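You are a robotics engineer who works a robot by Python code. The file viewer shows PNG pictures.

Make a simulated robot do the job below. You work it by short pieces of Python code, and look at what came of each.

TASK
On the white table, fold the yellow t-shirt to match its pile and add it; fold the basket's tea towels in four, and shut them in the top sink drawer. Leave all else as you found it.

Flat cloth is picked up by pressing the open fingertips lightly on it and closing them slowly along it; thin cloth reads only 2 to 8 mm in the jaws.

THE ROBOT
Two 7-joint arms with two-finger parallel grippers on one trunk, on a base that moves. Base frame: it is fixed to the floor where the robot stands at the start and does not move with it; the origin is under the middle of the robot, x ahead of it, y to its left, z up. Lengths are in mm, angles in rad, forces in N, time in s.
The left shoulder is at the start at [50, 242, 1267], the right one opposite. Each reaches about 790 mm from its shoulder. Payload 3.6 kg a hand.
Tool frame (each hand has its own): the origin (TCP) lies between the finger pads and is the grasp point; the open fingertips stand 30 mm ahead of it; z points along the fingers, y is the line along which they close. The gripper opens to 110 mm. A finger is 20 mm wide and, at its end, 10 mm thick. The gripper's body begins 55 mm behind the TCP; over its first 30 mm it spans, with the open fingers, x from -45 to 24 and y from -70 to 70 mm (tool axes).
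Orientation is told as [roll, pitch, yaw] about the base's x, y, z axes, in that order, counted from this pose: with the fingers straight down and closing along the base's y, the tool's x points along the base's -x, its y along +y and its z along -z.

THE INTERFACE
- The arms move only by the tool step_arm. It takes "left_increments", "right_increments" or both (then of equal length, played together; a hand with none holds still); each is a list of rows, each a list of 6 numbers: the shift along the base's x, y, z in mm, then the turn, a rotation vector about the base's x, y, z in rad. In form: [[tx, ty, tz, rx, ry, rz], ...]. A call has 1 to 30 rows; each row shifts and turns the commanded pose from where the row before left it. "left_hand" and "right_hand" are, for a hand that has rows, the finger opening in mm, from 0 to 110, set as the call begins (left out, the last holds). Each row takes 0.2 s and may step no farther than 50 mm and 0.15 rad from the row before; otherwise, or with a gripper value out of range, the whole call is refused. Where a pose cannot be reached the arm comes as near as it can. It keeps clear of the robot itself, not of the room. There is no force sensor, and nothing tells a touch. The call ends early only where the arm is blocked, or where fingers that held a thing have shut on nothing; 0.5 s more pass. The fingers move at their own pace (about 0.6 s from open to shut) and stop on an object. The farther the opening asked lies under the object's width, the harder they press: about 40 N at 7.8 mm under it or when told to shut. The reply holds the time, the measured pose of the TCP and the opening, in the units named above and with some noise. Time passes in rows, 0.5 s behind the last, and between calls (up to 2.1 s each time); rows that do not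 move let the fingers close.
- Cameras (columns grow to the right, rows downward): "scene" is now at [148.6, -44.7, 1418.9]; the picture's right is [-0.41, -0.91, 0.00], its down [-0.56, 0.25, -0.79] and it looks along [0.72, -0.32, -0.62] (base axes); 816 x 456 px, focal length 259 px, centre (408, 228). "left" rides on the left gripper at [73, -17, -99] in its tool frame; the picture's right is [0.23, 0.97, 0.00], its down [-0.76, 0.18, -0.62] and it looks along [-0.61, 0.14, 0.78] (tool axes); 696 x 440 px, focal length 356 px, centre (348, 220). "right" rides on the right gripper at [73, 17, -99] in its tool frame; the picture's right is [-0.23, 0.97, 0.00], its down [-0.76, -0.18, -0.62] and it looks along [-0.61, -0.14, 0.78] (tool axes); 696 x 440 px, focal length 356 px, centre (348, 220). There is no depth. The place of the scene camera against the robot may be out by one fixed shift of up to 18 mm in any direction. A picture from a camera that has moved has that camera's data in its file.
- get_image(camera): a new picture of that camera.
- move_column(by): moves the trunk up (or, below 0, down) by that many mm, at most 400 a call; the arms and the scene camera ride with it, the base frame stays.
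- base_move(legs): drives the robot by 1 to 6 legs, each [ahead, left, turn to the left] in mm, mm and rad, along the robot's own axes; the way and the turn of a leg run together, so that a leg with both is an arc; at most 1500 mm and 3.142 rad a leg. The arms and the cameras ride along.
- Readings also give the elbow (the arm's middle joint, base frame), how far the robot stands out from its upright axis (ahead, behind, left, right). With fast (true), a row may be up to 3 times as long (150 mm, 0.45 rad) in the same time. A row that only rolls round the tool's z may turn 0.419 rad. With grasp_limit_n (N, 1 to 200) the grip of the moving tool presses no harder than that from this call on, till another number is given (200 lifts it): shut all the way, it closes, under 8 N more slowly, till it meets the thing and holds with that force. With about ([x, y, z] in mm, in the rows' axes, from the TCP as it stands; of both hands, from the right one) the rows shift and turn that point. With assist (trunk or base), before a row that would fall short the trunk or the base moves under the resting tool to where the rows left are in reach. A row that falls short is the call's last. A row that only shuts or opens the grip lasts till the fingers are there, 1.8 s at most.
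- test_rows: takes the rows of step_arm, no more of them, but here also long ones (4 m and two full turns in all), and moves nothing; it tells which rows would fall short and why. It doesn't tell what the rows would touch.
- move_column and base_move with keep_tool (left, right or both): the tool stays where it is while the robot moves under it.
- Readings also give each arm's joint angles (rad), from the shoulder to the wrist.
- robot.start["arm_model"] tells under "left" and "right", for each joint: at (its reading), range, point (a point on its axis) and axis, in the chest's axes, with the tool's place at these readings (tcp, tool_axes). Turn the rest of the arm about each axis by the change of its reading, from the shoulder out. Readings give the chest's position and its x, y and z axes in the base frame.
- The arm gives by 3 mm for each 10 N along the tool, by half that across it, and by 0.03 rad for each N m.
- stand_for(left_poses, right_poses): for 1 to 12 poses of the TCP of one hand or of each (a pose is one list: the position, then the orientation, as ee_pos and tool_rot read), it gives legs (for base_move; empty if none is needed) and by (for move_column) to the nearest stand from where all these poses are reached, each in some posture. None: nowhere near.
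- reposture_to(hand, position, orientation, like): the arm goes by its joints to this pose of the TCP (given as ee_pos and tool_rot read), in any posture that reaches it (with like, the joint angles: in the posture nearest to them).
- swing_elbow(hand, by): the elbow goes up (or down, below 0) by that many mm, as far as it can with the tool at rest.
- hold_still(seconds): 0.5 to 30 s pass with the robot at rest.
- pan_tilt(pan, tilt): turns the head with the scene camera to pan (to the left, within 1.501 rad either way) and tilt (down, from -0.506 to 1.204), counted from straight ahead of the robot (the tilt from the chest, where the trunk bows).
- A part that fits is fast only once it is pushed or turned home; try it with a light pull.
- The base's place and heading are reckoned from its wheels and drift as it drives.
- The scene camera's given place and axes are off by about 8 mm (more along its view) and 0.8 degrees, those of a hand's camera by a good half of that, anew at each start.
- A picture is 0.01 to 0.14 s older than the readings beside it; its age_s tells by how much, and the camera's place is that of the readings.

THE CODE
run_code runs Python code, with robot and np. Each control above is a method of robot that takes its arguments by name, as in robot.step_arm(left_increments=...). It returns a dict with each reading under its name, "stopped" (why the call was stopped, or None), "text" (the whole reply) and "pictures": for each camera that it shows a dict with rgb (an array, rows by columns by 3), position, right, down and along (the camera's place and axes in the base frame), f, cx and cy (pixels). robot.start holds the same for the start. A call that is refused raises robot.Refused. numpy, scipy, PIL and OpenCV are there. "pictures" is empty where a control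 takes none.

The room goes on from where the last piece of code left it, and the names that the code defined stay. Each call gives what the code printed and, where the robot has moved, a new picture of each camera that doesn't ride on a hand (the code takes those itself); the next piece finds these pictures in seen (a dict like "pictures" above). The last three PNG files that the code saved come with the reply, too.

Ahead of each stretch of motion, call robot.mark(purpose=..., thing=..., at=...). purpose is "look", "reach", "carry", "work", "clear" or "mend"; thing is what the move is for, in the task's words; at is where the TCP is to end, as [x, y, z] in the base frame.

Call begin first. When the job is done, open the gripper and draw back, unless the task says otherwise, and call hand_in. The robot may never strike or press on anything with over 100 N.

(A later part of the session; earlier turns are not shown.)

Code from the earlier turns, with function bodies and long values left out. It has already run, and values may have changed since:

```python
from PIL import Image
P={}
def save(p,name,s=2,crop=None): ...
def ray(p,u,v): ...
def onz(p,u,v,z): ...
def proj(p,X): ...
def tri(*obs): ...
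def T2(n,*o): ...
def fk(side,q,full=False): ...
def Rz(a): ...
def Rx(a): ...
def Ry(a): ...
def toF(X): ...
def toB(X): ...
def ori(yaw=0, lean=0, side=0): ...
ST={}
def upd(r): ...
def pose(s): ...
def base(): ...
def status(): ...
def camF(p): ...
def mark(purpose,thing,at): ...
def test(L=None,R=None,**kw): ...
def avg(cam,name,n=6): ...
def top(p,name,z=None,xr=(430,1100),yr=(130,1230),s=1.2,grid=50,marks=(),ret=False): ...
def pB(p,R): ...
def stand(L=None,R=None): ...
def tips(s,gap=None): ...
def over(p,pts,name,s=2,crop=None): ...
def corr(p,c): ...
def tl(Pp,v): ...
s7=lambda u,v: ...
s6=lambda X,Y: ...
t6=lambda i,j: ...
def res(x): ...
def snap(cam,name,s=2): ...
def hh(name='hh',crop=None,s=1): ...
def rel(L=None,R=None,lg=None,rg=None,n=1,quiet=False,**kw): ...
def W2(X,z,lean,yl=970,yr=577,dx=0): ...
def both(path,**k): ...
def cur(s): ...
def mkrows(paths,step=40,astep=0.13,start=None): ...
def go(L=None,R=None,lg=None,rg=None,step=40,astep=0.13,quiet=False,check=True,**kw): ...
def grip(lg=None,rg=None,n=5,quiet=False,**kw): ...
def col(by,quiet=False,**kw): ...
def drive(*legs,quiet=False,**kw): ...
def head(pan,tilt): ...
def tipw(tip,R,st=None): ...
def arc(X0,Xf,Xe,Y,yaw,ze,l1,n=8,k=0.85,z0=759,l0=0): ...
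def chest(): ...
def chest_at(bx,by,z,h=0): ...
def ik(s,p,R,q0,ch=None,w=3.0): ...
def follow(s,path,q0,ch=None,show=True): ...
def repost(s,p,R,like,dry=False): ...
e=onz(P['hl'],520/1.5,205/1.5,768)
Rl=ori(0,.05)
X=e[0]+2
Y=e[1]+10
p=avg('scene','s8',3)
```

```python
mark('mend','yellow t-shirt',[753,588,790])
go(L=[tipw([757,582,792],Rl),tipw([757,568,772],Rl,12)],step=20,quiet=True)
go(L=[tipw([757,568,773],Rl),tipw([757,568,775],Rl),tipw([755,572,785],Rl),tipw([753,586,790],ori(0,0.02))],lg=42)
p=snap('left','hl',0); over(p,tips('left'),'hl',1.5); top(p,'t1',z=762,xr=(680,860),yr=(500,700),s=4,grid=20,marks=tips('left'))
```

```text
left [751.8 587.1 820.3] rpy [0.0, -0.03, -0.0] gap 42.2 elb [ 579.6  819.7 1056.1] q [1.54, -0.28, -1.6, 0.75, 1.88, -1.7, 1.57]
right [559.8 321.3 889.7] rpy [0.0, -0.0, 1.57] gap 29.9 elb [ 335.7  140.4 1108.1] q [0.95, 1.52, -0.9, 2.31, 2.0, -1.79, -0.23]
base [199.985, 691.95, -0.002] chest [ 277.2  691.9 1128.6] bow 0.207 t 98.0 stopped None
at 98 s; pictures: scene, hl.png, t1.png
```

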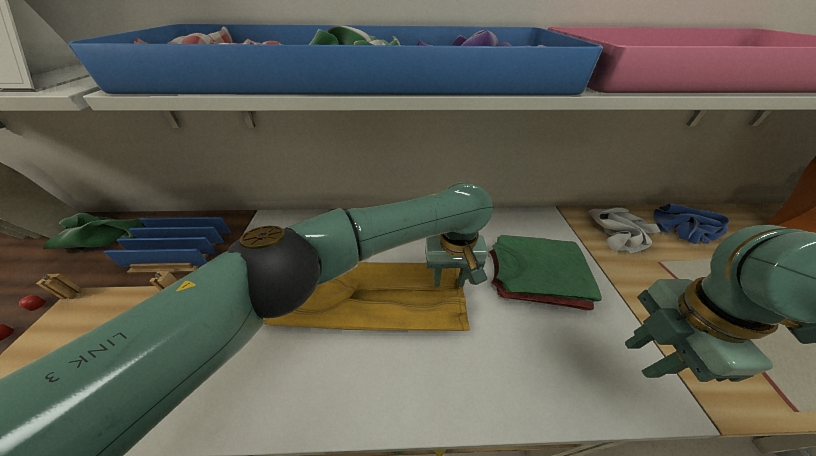

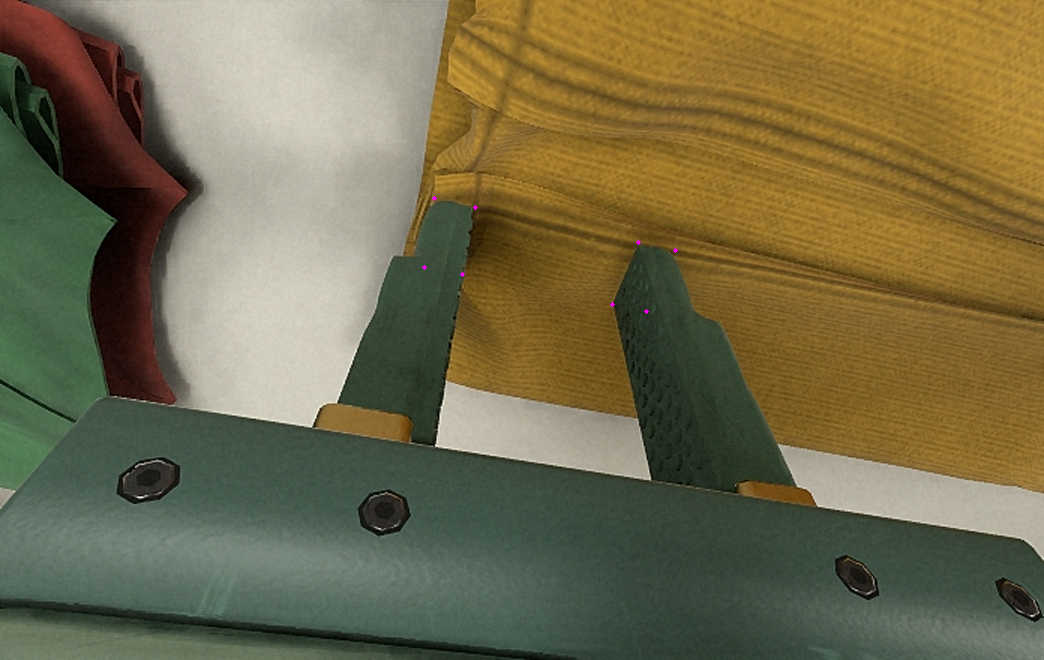

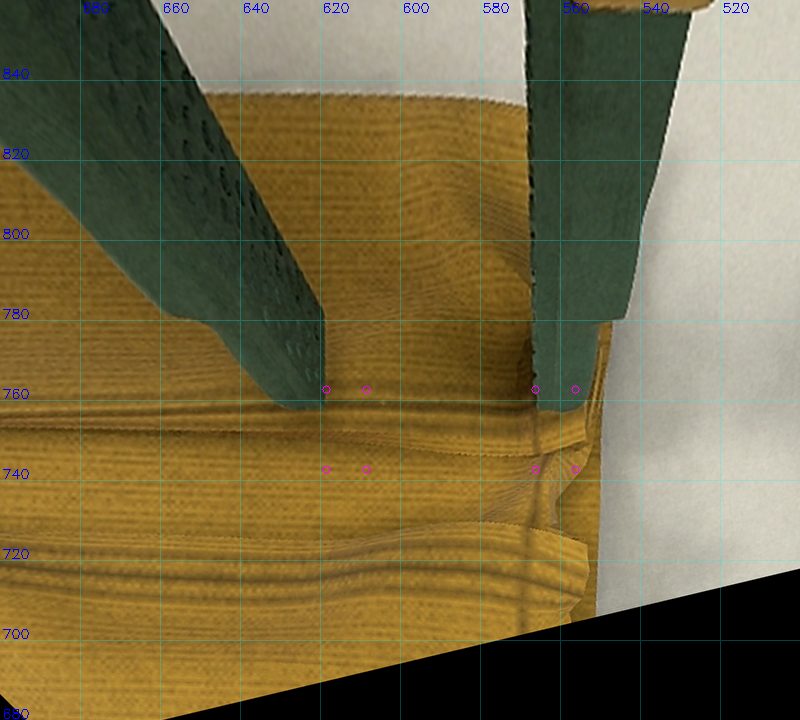

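```python
Rl=ori(0,0.02)
go(L=[tipw([751,585,770],Rl),tipw([751,585,757],Rl,6)],quiet=True)
grip(0,None,n=4,grasp_limit_n=30)
a=over(snap('left','hl',0),[],None,1.2)
mark('work','yellow t-shirt',[752,960,810])
go(L=[tipw([751,592,790],Rl),tipw([751,608,820],ori(0,.05,-0.1))],step=20)
b=over(snap('left','hl',0),[],None,1.2); Image.fromarray(np.hstack([a,b])).save('hl.png'); p=avg('scene','s8',3); save(p,'c1',5,(240,230,520,350))
```

```text
left [749.9 585.2 791.6] rpy [-0.0, -0.03, -0.0] gap 4.6 elb [ 571.7  809.7 1039.9] q [1.48, -0.31, -1.61, 0.68, 1.82, -1.64, 1.51]
right [559.1 321.6 889.8] rpy [-0.0, 0.0, 1.57] gap 29.9 elb [ 335.7  140.4 1108.1] q [0.95, 1.52, -0.9, 2.31, 2.0, -1.79, -0.23]
base [199.985, 691.95, -0.002] chest [ 276.4  691.9 1128.8] bow 0.206 t 101.3 stopped None
left [748.5 611.4 850.4] rpy [-0.1, -0.05, -0.0] gap 4.4 elb [ 599.8  883.1 1061.9] q [1.57, -0.07, -1.54, 1.1, 1.87, -1.68, 1.67]
right [559.9 321.  889.5] rpy [0.0, -0.0, 1.57] gap 29.9 elb [ 334.7  140.2 1108.1] q [0.95, 1.52, -0.9, 2.31, 2.0, -1.79, -0.23]
base [199.985, 691.95, -0.002] chest [ 277.3  691.7 1128.6] bow 0.207 t 102.6 stopped None
at 103 s; pictures: scene, hl.png, c1.png
```

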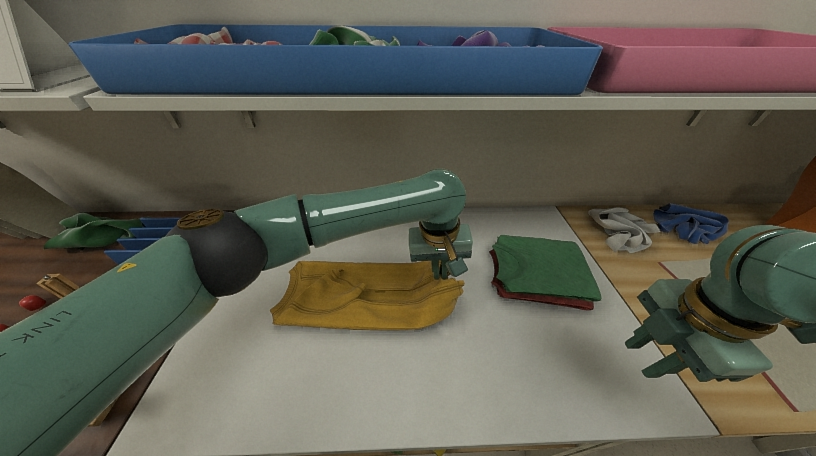

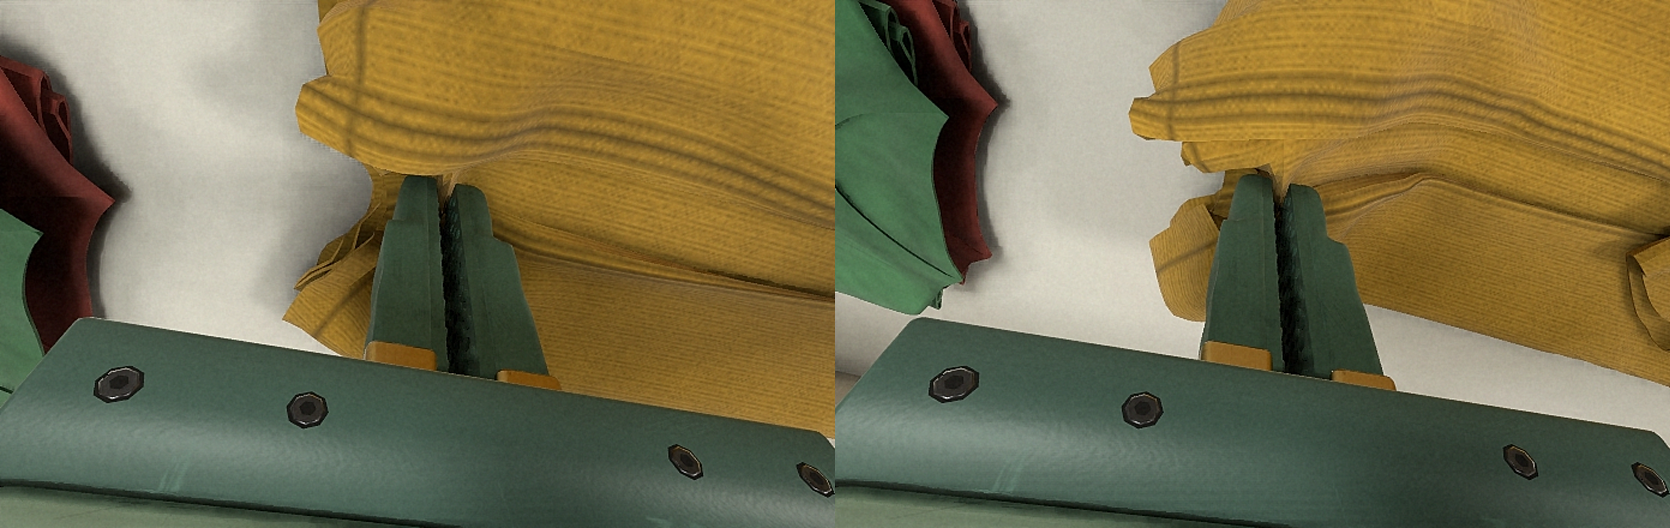

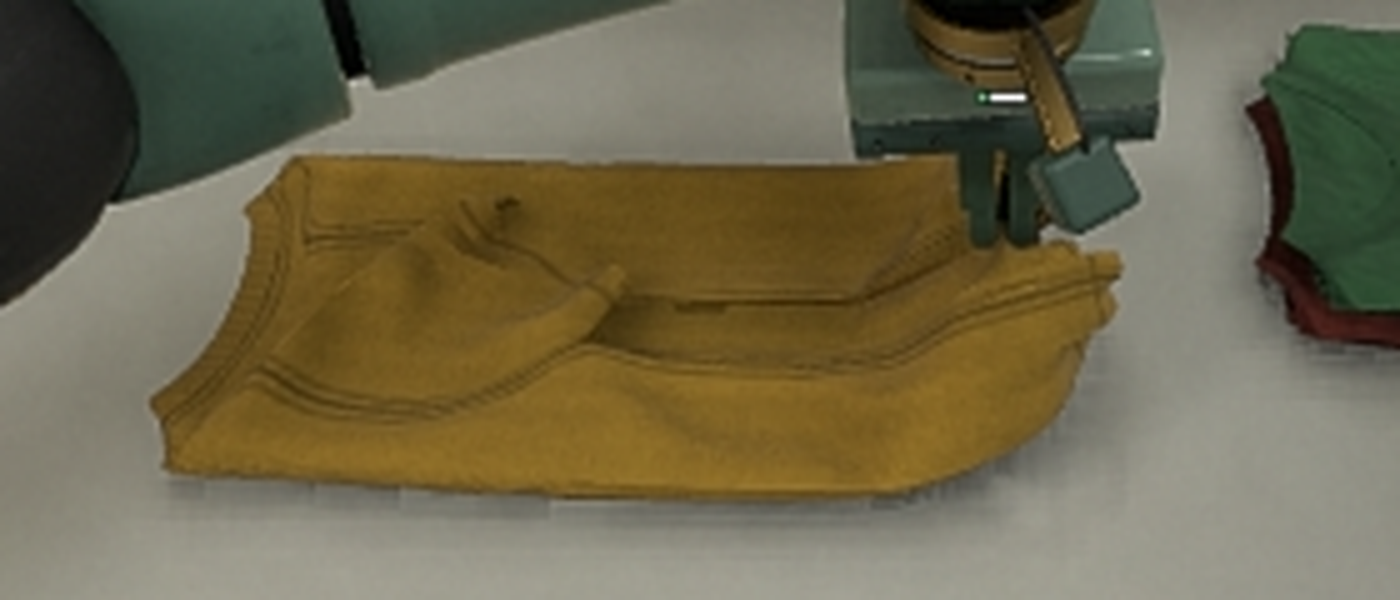

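```python
print(onz(P['s8'],240+152/5,230+405/5,762),onz(P['s8'],240+247/5,230+210/5,762))
A=[]
for th in np.linspace(0.75,np.pi,9):
    t=(th-0.5)/(np.pi-0.5); A.append(tipw([751,745-160*np.cos(th),762+26*th/np.pi+122*np.sin(th)],ori(0,0.05,-0.1-0.65*min(1,t*1.6))))
go(L=A,step=25)
p=avg('scene','s8',3); top(p,'t1',z=775,xr=(600,900),yr=(680,1050),s=2.5); p=snap('left','hl',0); over(p,[],'hl',1.3)
```

```text
[697.2 970.  762. ] [800.6 962.7 762. ]
left [749.3 925.7 810.3] rpy [-0.74, -0.06, -0.0] gap 4.2 elb [ 473.3 1156.9  995.3] q [1.08, 0.87, -1.05, 1.42, 2.24, -1.35, 0.61]
right [560.  321.3 889.6] rpy [0.0, 0.0, 1.57] gap 29.9 elb [ 335.8  139.9 1108. ] q [0.95, 1.52, -0.9, 2.31, 2.0, -1.79, -0.23]
base [199.985, 691.95, -0.002] chest [ 277.   692.  1128.9] bow 0.206 t 107.2 stopped None
at 107 s; pictures: scene, t1.png, hl.png
```

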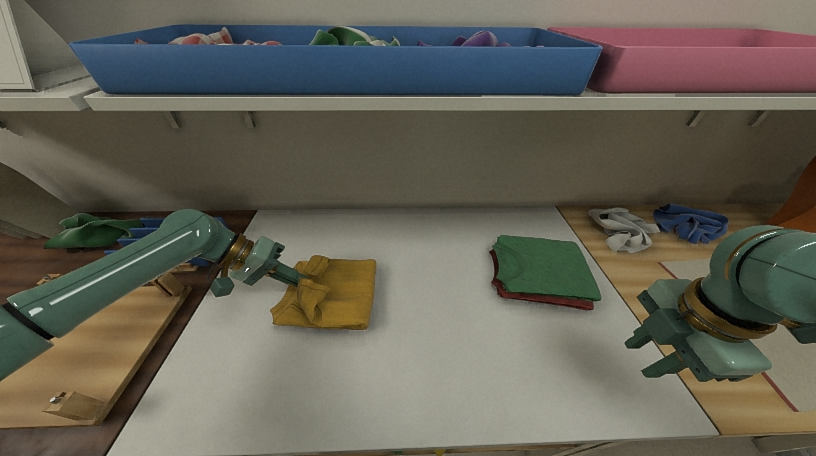

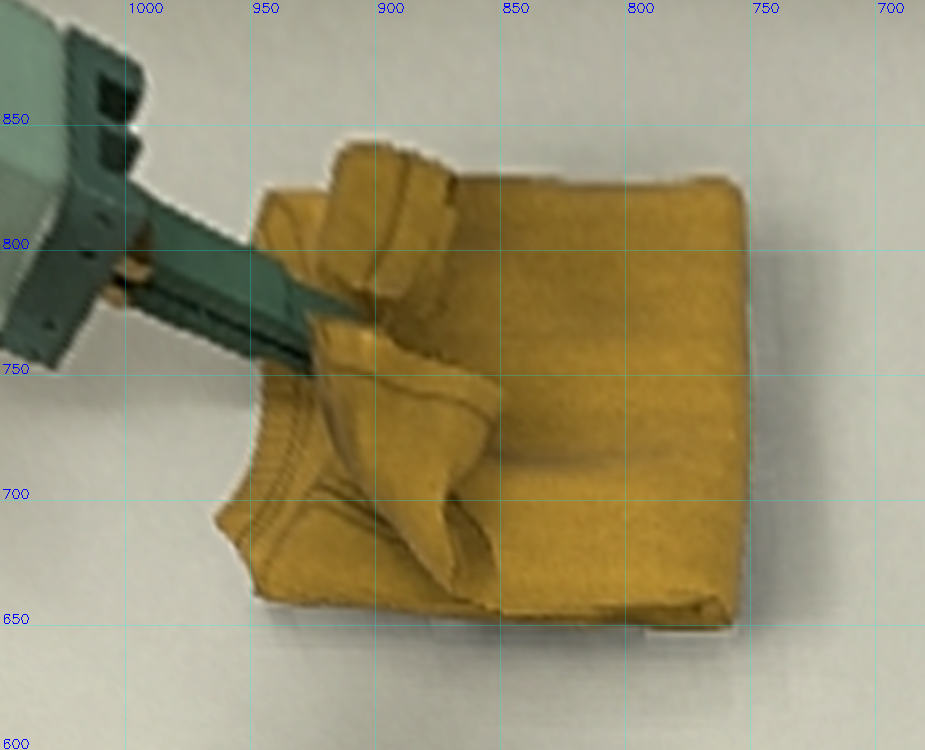

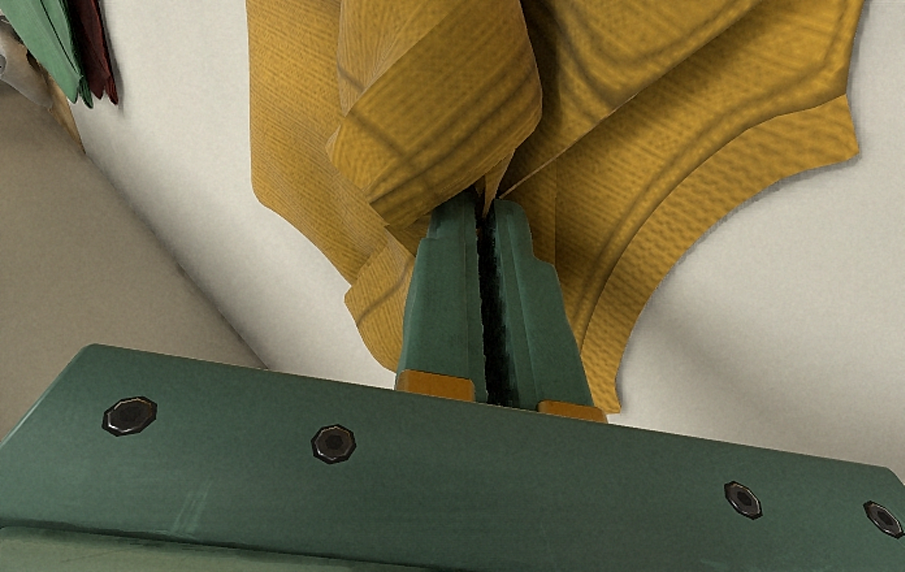

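```python
mark('clear','yellow t-shirt',[600,1040,900])
pl,Rl=cur('left')
go(L=[(pl+[0,1,2],Rl),(pl+[0,2,4],Rl),(pl+[0,6,6],Rl),(pl+[0,45,14],Rl,15),([680,1040,870],ori(0,0.05,-0.4)),([570,1030,900],ori(0,0.1,-0.1))],lg=30,quiet=True)
mark('reach','yellow t-shirt',[740,760,835])
go(R=[([660,560,880],ori(2.4,0.05)),([740,760,835],ori(np.pi))],rg=46)
p=avg('scene','s8',3); top(p,'t1',z=775,xr=(600,900),yr=(680,1050),s=2.5); p=snap('right','hr',0); over(p,[],'hr',1.3); top(p,'t2',z=770,xr=(620,860),yr=(700,900),s=3,grid=20,marks=tips('right'))
```

```text
left [ 569.2 1030.7  900.9] rpy [-0.1, -0.1, -0.0] gap 30.3 elb [ 336.1 1244.9 1113.1] q [1.16, 1.53, -1.08, 2.37, 1.94, -1.62, 1.32]
right [739.8 760.  835.8] rpy [-0.0, -0.0, -3.14] gap 46.1 elb [563.6 533.2 982.9] q [1.24, -0.19, -1.0, 1.05, 1.57, -2.25, -1.36]
base [199.985, 691.95, -0.002] chest [ 277.4  692.3 1127.8] bow 0.207 t 113.8 stopped None
at 114 s; pictures: scene, t1.png, hr.png, t2.png
```

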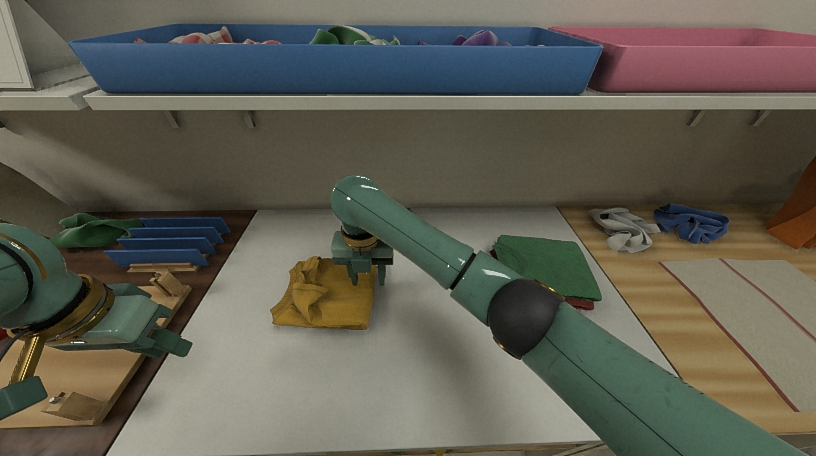

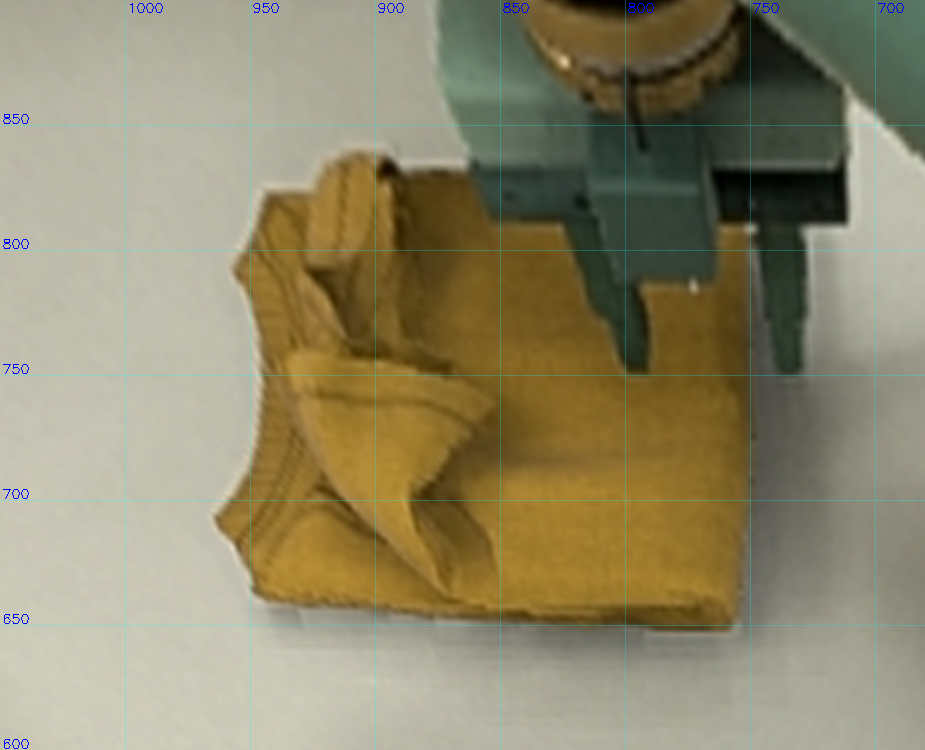

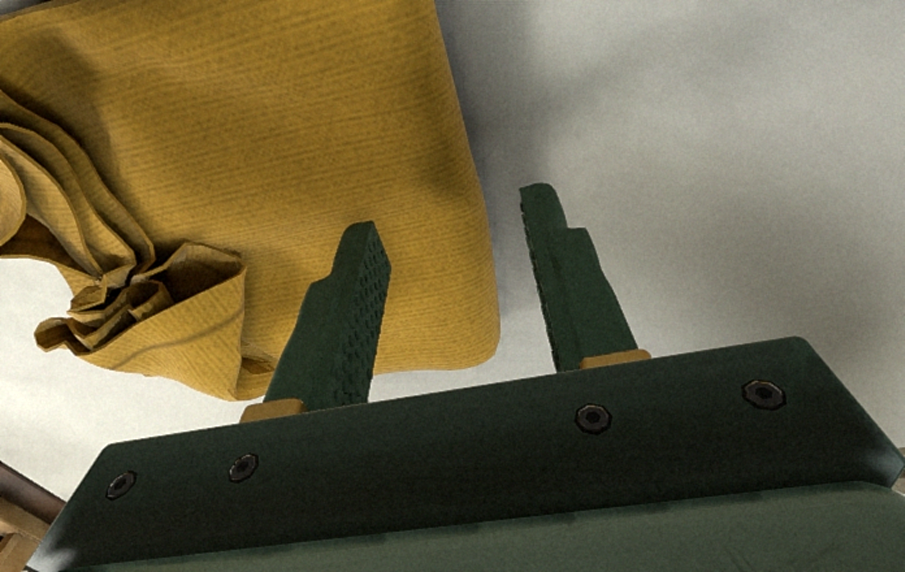

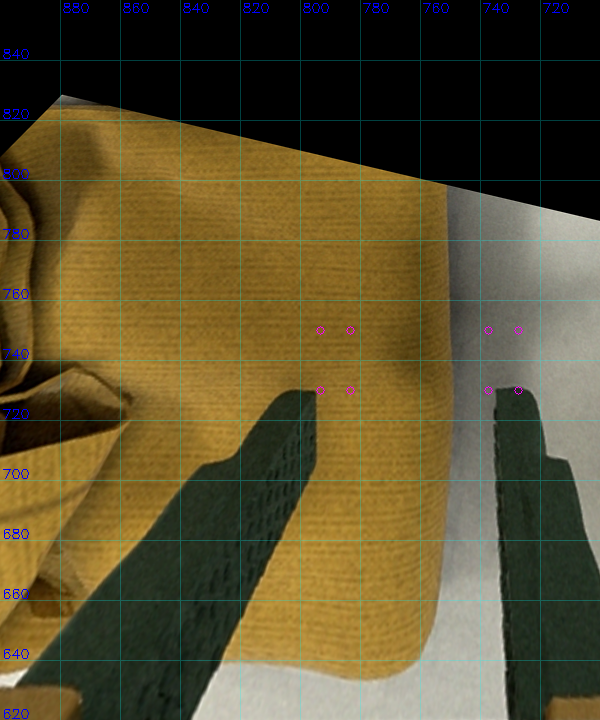

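```python
Rr=ori(np.pi,0,0.1)
go(R=[tipw([739,764,785],Rr),tipw([739,764,757],Rr,8)])
grip(None,0,n=4,grasp_limit_n=35)
a=over(snap('right','hr',0),[],None,1.2)
mark('carry','yellow t-shirt',[780,260,830])
go(R=[tipw([737,766,790],Rr),tipw([730,775,830],ori(np.pi,0,0.05))],step=20)
b=over(snap('right','hr',0),[],None,1.2); Image.fromarray(np.hstack([a,b])).save('hr.png'); p=avg('scene','s8',3); save(p,'c1',6,(250,210,430,350))
```

```text
left [ 568.5 1030.2  901.3] rpy [-0.1, -0.1, -0.0] gap 30.3 elb [ 337.3 1244.  1113. ] q [1.16, 1.53, -1.08, 2.37, 1.94, -1.62, 1.32]
right [738.8 761.5 793. ] rpy [-0.11, 0.01, -3.14] gap 46.1 elb [550.8 520.7 956.9] q [1.14, -0.15, -0.99, 1.06, 1.41, -2.02, -1.53]
base [199.985, 691.95, -0.002] chest [ 276.5  691.6 1128.1] bow 0.206 t 115.1 stopped None
left [ 568.2 1030.4  901.4] rpy [-0.1, -0.1, -0.0] gap 30.3 elb [ 337.1 1244.7 1113. ] q [1.16, 1.53, -1.08, 2.37, 1.94, -1.62, 1.32]
right [737.8 762.6 793.5] rpy [-0.11, 0.0, -3.14] gap 5.3 elb [551.7 520.7 956.9] q [1.14, -0.15, -0.99, 1.06, 1.42, -2.02, -1.53]
base [199.985, 691.95, -0.002] chest [ 276.2  691.9 1127.9] bow 0.206 t 117.6 stopped None
left [ 569.1 1030.5  901. ] rpy [-0.1, -0.1, -0.0] gap 30.3 elb [ 336.1 1244.8 1112.9] q [1.16, 1.53, -1.08, 2.37, 1.94, -1.62, 1.32]
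right [730.2 773.1 861.1] rpy [-0.05, 0.0, -3.14] gap 4.9 elb [566.6 532.5 988. ] q [1.26, -0.19, -0.99, 1.12, 1.64, -2.29, -1.27]
base [199.985, 691.95, -0.002] chest [ 277.4  692.1 1127.8] bow 0.207 t 119.1 stopped None
at 119 s; pictures: scene, hr.png, c1.png
```

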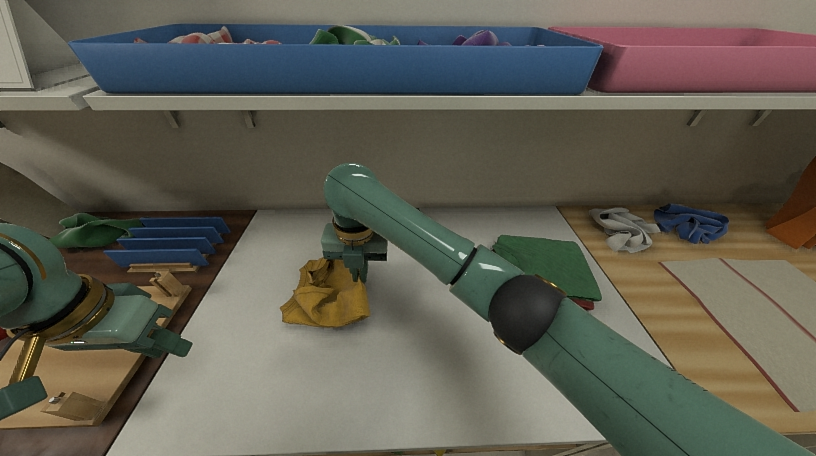

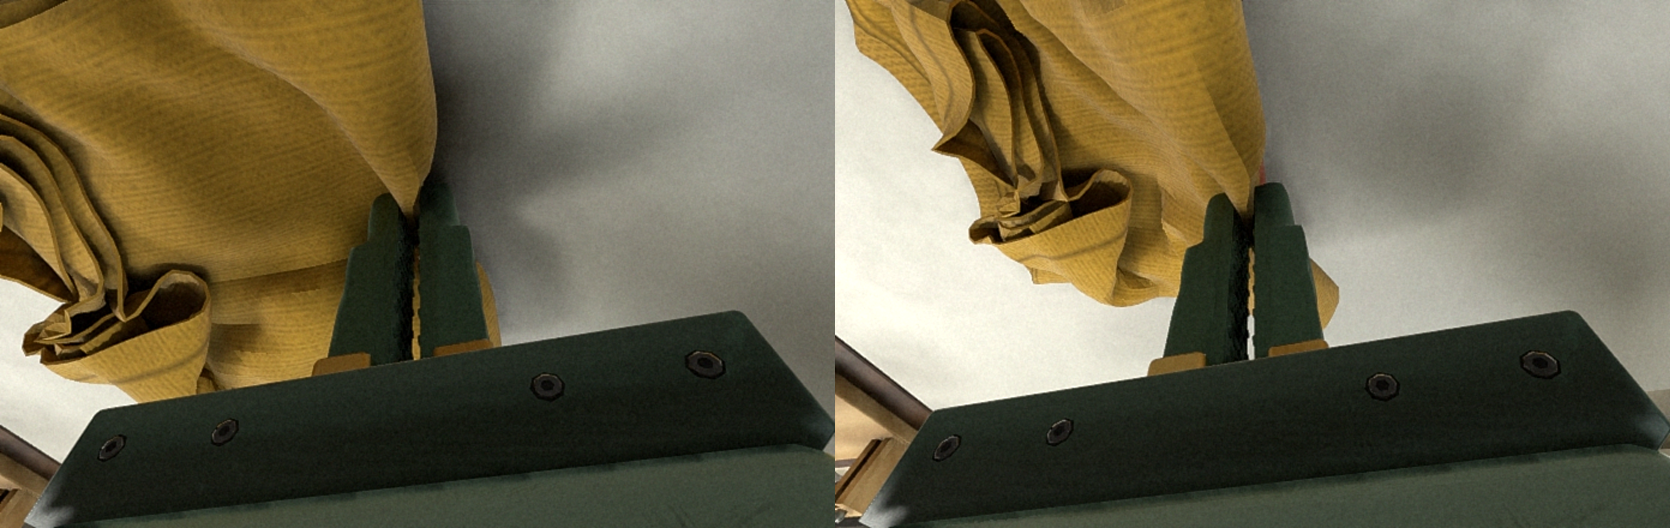

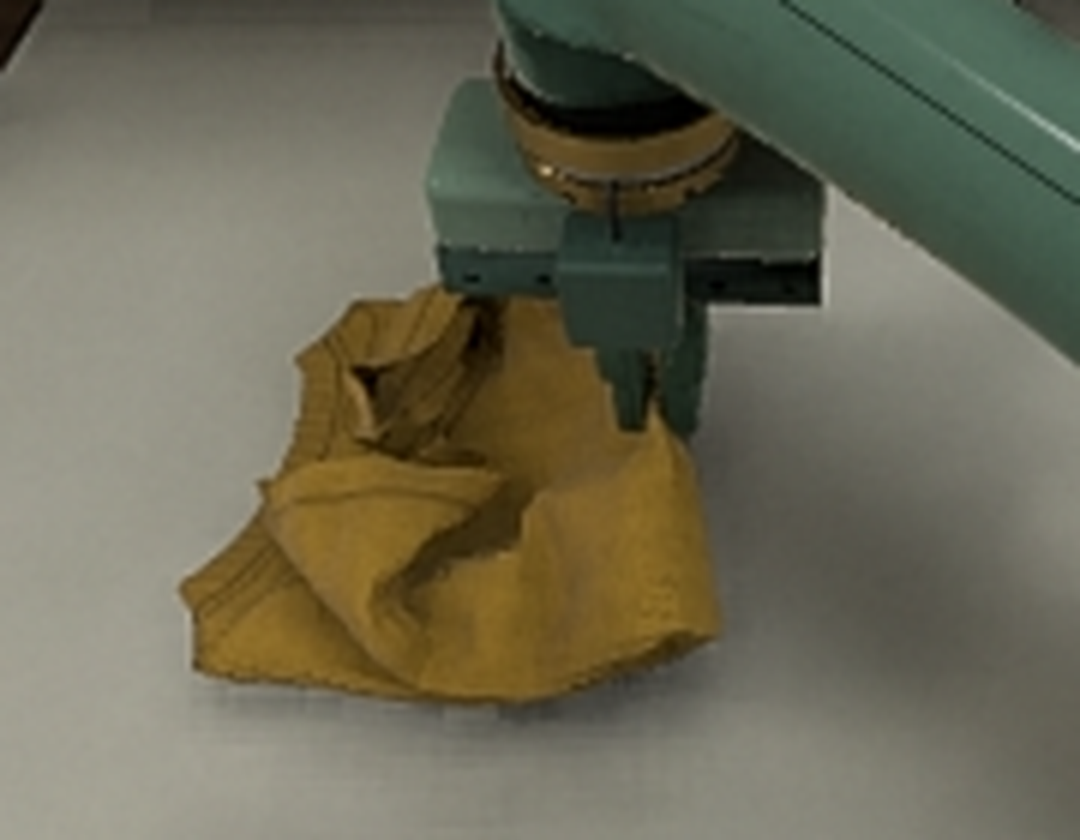

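```python
go(R=[tipw([700,790,900],ori(np.pi)),tipw([665,770,1005],ori(np.pi))],step=25)
p=avg('scene','s8',3); save(p,'c1',5,(230,130,480,380)); over(snap('right','hr',0),[],'hr',1.2); over(snap('left','hl',0),[],'hl',1.2)
```

```text
left [ 569.2 1030.6  900.8] rpy [-0.1, -0.1, -0.0] gap 30.3 elb [ 336.1 1244.8 1112.9] q [1.16, 1.53, -1.08, 2.37, 1.94, -1.62, 1.32]
right [ 665.   769.3 1035.7] rpy [0.0, 0.0, 3.14] gap 4.9 elb [ 605.3  500.6 1137.1] q [1.79, -0.07, -1.25, 1.4, 2.45, -2.42, -0.75]
base [199.985, 691.95, -0.002] chest [ 277.4  692.1 1128. ] bow 0.207 t 121.6 stopped None
at 123 s; pictures: scene, c1.png, hr.png, hl.png
```

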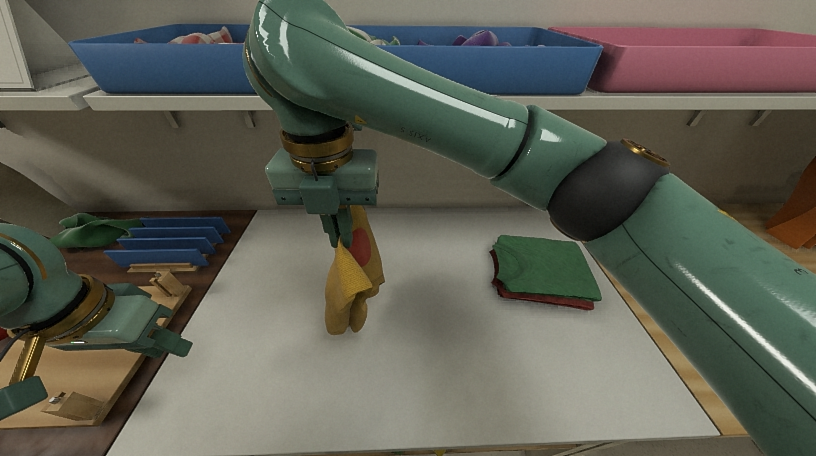

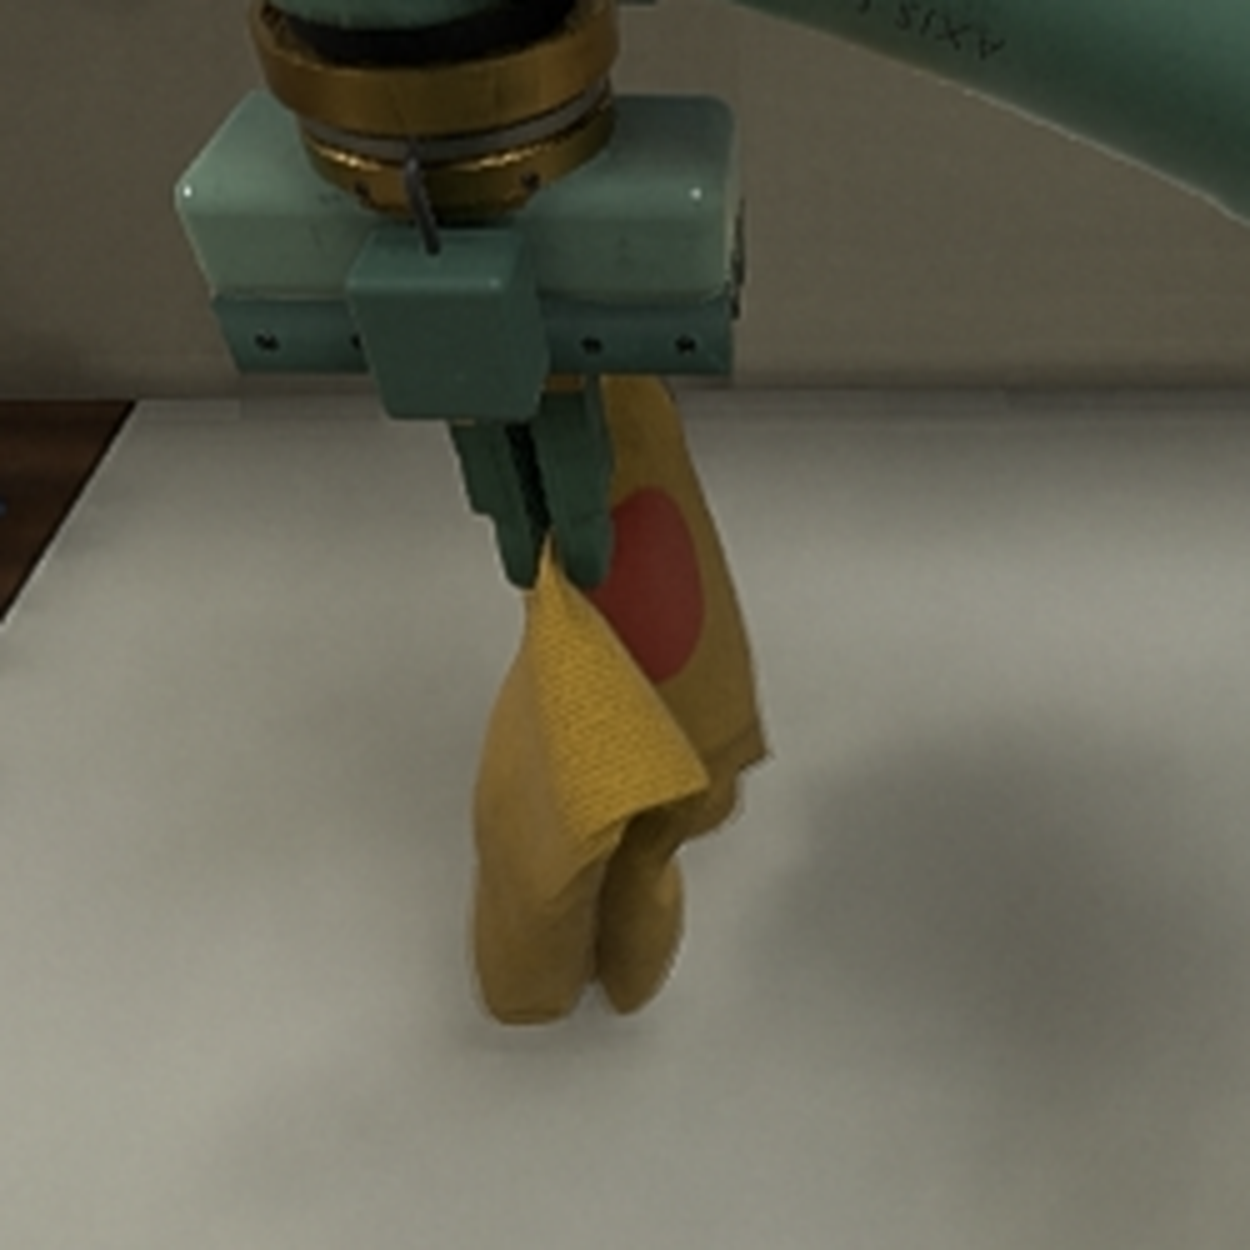

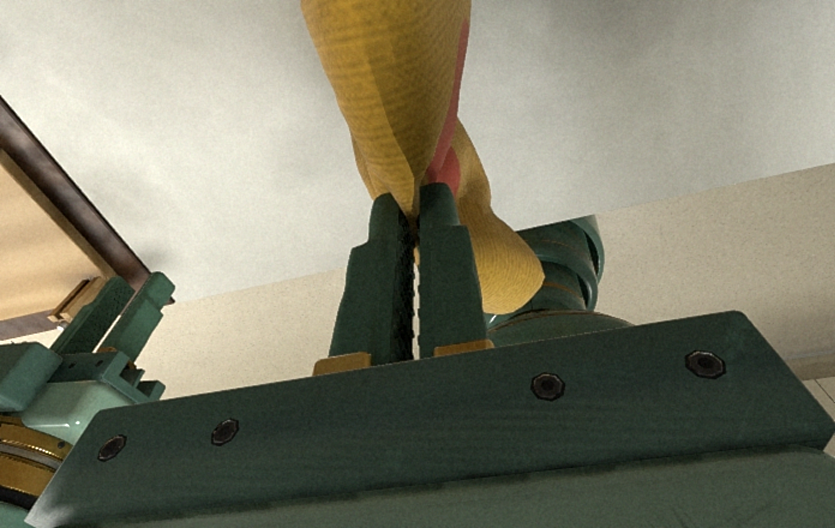

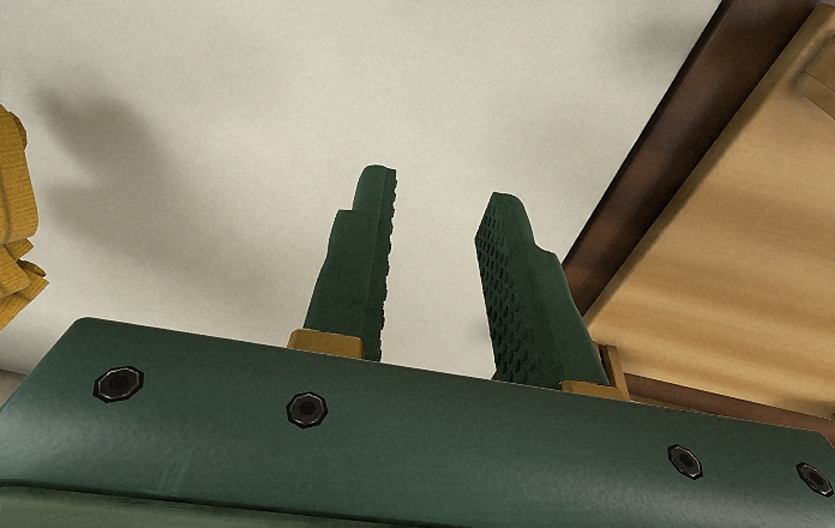

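```python
drive([0,-175,0],quiet=True)
go(R=[tipw([665,520,1030],ori(np.pi/2))],step=25,astep=0.11)
p=avg('scene','s8',3); save(p,'c1',5,(300,150,540,370))
```

```text
left [568.5 856.9 900.9] rpy [-0.1, -0.1, 0.0] gap 30.3 elb [ 335.8 1070.7 1113.1] q [1.16, 1.53, -1.08, 2.37, 1.94, -1.62, 1.32]
right [ 665.6  520.8 1059.4] rpy [0.0, 0.0, 1.57] gap 4.8 elb [ 589.1  242.3 1228.9] q [2.12, 0.2, -1.59, 1.6, 2.56, -1.97, 0.48]
base [200.269, 519.566, 0.001] chest [ 277.3  518.1 1128.2] bow 0.207 t 129.4 stopped None
at 131 s; pictures: scene, c1.png
```

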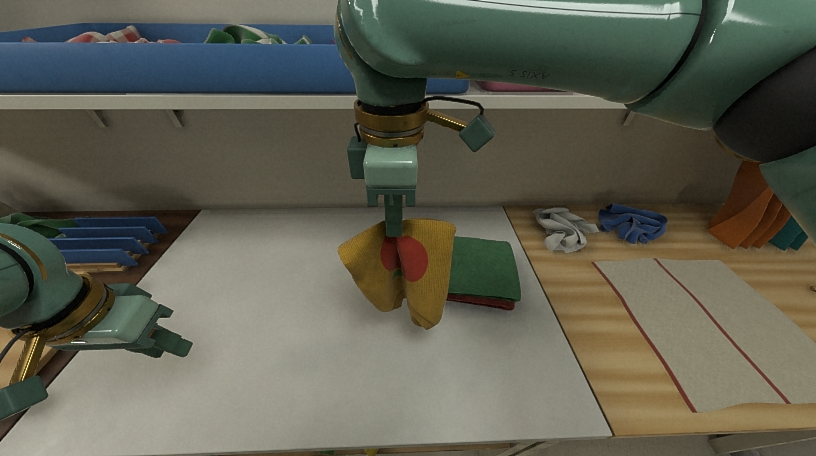

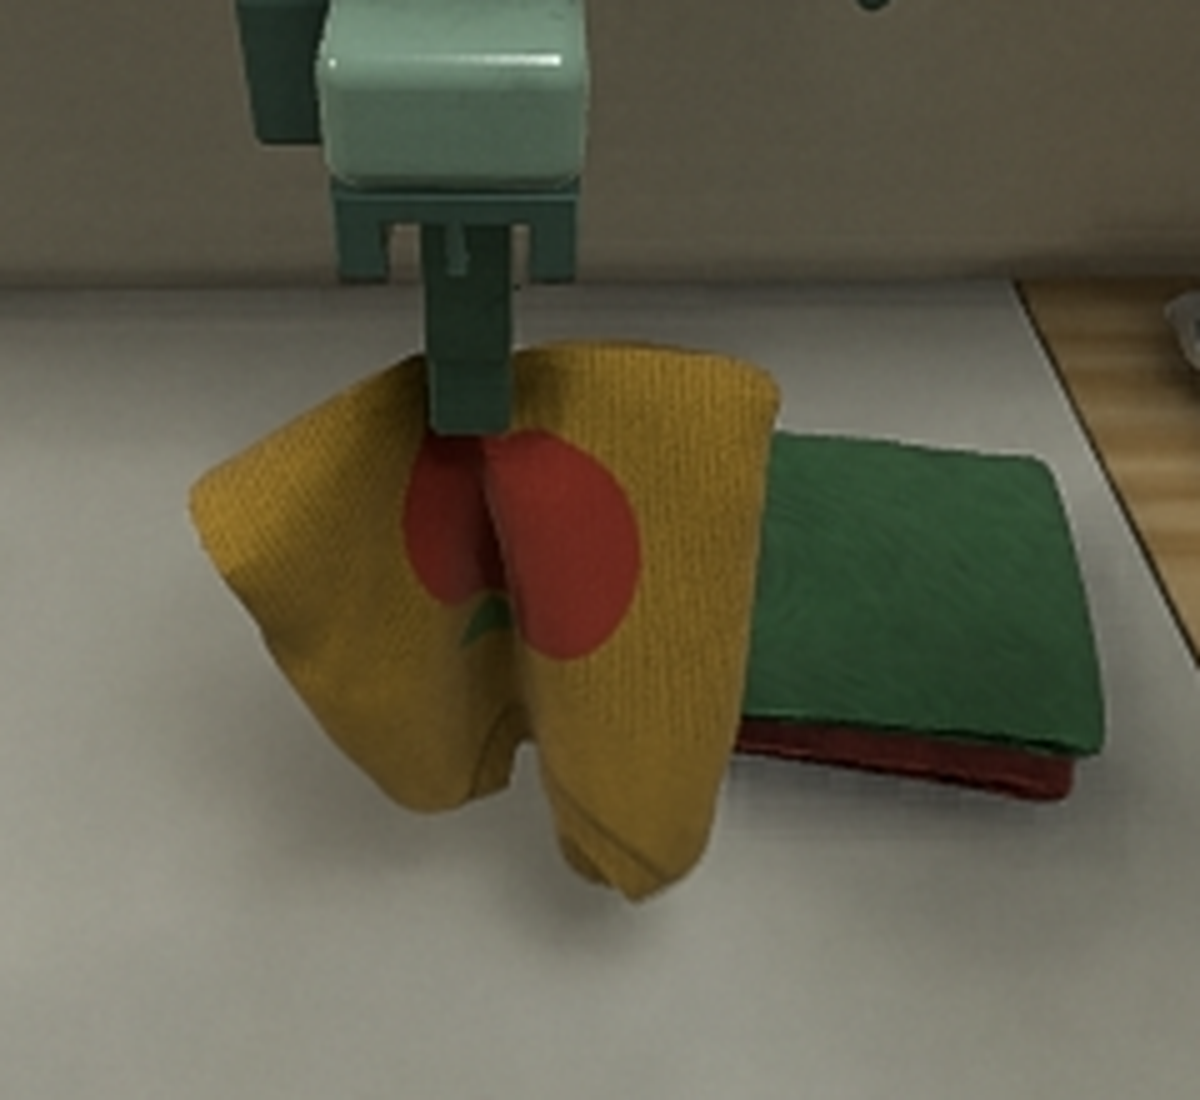

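```python
def onx(p,u,v,X):
    d=ray(p,u,v); o=p['position']; return o+d*(X-o[0])/d[0]
def ony(p,u,v,Y):
    d=ray(p,u,v); o=p['position']; return o+d*(Y-o[1])/d[1]
p=P['s8']
for n,(u,v) in dict(tipR=(635,902),tipL=(430,812),cL=(190,492),cR=(778,385)).items(): print(n,onx(p,300+u/5,150+v/5,660))
print(onz(p,300+1048/5,150+460/5,787),onz(p,300+1103/5,150+752/5,787))
print('shelf',onz(p,600,94,1150),onz(p,600,109,1130))
ya=-0.125; U=np.array([np.sin(ya),-np.cos(ya),0]); C0=np.array([812,467,0])
def lay(s,z,tilt): return tipw(C0+U*s+[0,0,z],Rz(ya)@ori(0,0,tilt))
A=[tipw([680,490,1025],ori(0.3,0,0.3)),tipw([740,480,1015],Rz(ya)@ori(0,0,1.0)),lay(-20,1010,1.35),lay(10,990,1.35),lay(100,900,1.15),lay(200,805,0.8)]
print(test(R=A)); follow('right',A,ST['right_joint angles']);
```

```text
tipR [660.  462.2 744.6]
tipL [660.  544.3 820. ]
cL [660.  603.2 999.8]
cR [ 660.   441.5 1041.1]
[875.3 235.8 787. ] [704.2 263.2 787. ]
shelf [ 850.   200.8 1150. ] [ 842.2  194.8 1130. ]
every row is in reach
[ 680.  481. 1054.] err 0 [2.21, 0.47, -1.76, 1.77, 2.47, -1.46, 1.35] elb [ 563.  160. 1241.] wr [ 680.  425. 1235.]
[ 737.  455. 1031.] err 0 [1.79, 0.8, -1.56, 1.79, 2.4, -0.85, 1.07] elb [ 534.   72. 1129.] wr [ 717.  296. 1134.]
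[ 811.  458. 1017.] err 0 [1.43, 0.65, -1.23, 1.41, 2.7, -0.93, 0.58] elb [ 549.  110. 1044.] wr [ 788.  274. 1058.]
[807. 428. 997.] err 0 [1.37, 0.7, -1.2, 1.4, 2.75, -0.99, 0.53] elb [ 536.   95. 1034.] wr [ 784.  244. 1038.]
[796. 341. 912.] err 0 [1.31, 0.83, -1.26, 1.33, 2.73, -1.16, 0.47] elb [ 507.   65. 1029.] wr [775. 169. 990.]
[784. 247. 826.] err 0 [1.33, 0.9, -1.39, 1.22, 2.55, -1.27, 0.48] elb [ 495.   51. 1036.] wr [767. 112. 958.]
at 131 s; pictures: scene
```

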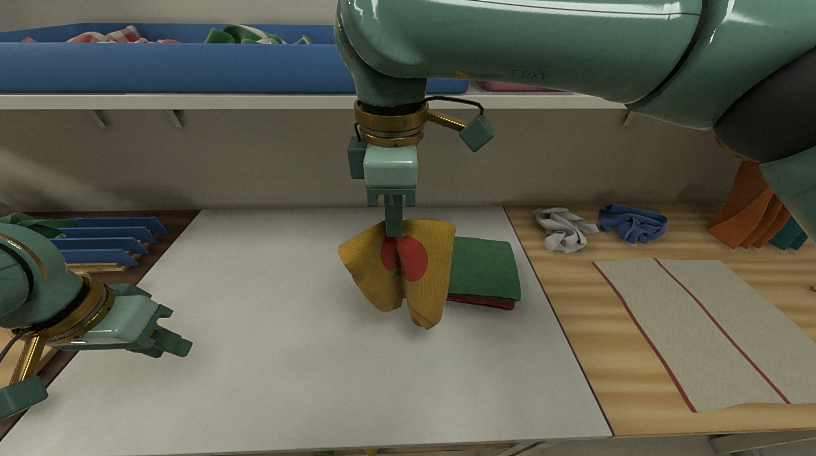

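```python
C0=np.array([812,466,0])
A=[tipw([675,500,1030],ori(0.4,0,0.15)),tipw([715,490,1030],Rz(ya)@ori(0,0,1.0)),tipw([765,487,1025],Rz(ya)@ori(0,0,1.4)),lay(-18,1022,1.42)]
go(R=A,step=22,astep=0.11,quiet=True)
p=avg('scene','s8',2); save(p,'c1',5,(370,140,570,340))
status()
```

```text
left [568.5 856.7 900.8] rpy [-0.1, -0.1, 0.0] gap 30.3 elb [ 335.8 1070.7 1113.1] q [1.16, 1.53, -1.08, 2.37, 1.94, -1.62, 1.32]
right [ 811.3  454.8 1025.8] rpy [1.42, -0.0, -0.12] gap 4.2 elb [ 541.7  124.4 1001.9] q [1.25, 0.58, -0.92, 1.4, 2.54, -1.06, 0.7]
base [200.269, 519.566, 0.001] chest [ 277.3  518.  1128.2] bow 0.207 t 137.1 stopped None
at 138 s; pictures: scene, c1.png
```

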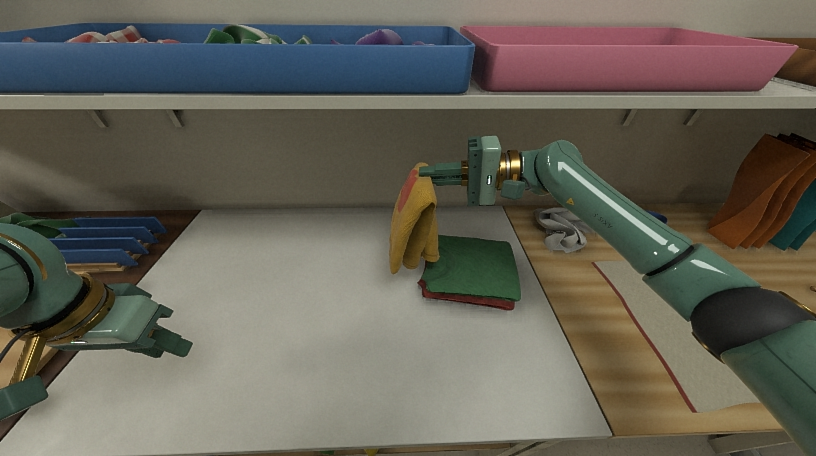

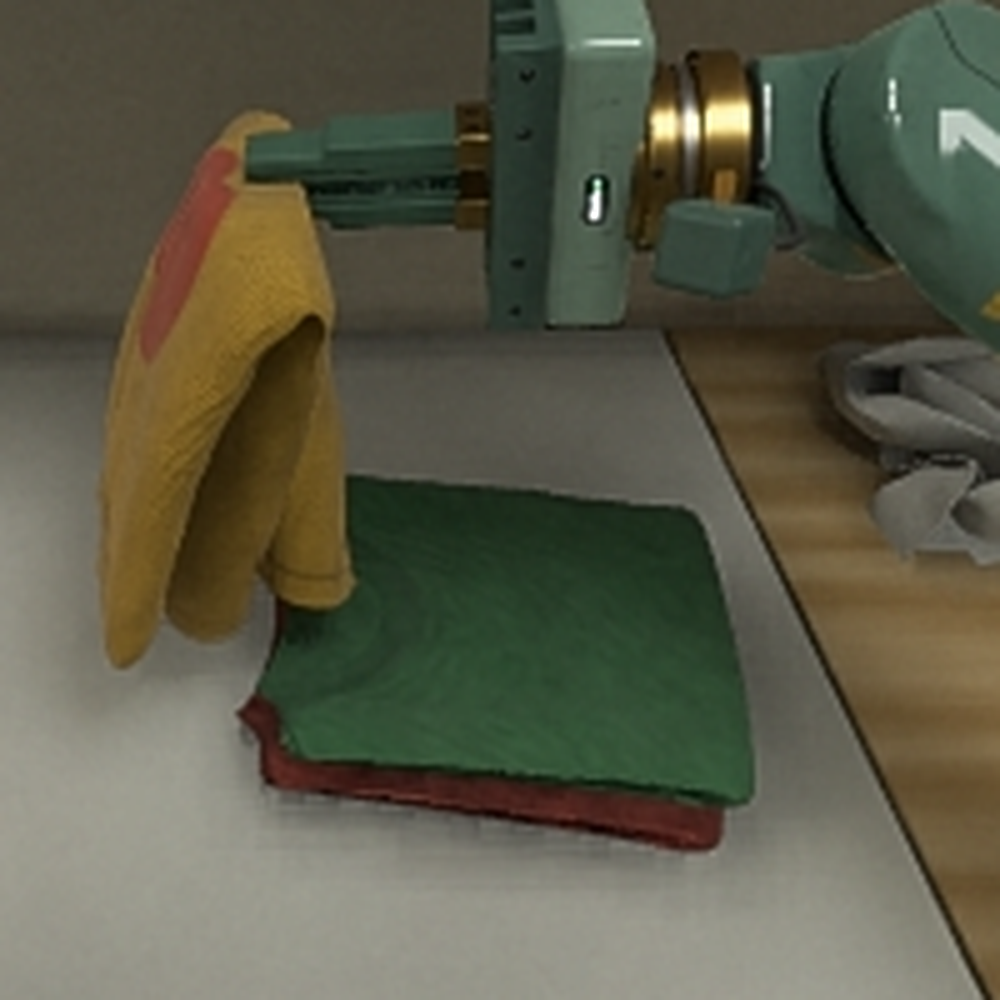

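```python
go(R=[lay(15,1012,1.42),lay(50,978,1.35),lay(120,905,1.2),lay(185,838,1.0),lay(203,815,0.95)],step=18)
p=avg('scene','s8',4); save(p,'c1',7,(395,200,555,325)); top(p,'t1',z=805,xr=(650,950),yr=(200,560),s=2.5); over(snap('right','hr',0),[],'hr',1.2)
```

```text
left [568.4 856.8 901. ] rpy [-0.1, -0.1, 0.0] gap 30.3 elb [ 335.8 1070.7 1113.1] q [1.16, 1.53, -1.08, 2.37, 1.94, -1.62, 1.32]
right [783.9 241.5 833.1] rpy [0.95, 0.0, -0.12] gap 4.2 elb [479.   62.3 985.9] q [1.05, 0.83, -0.89, 1.15, 2.49, -1.5, 0.53]
base [200.269, 519.566, 0.001] chest [ 277.1  518.1 1128.1] bow 0.207 t 143.2 stopped None
at 143 s; pictures: scene, c1.png, t1.png, hr.png
```

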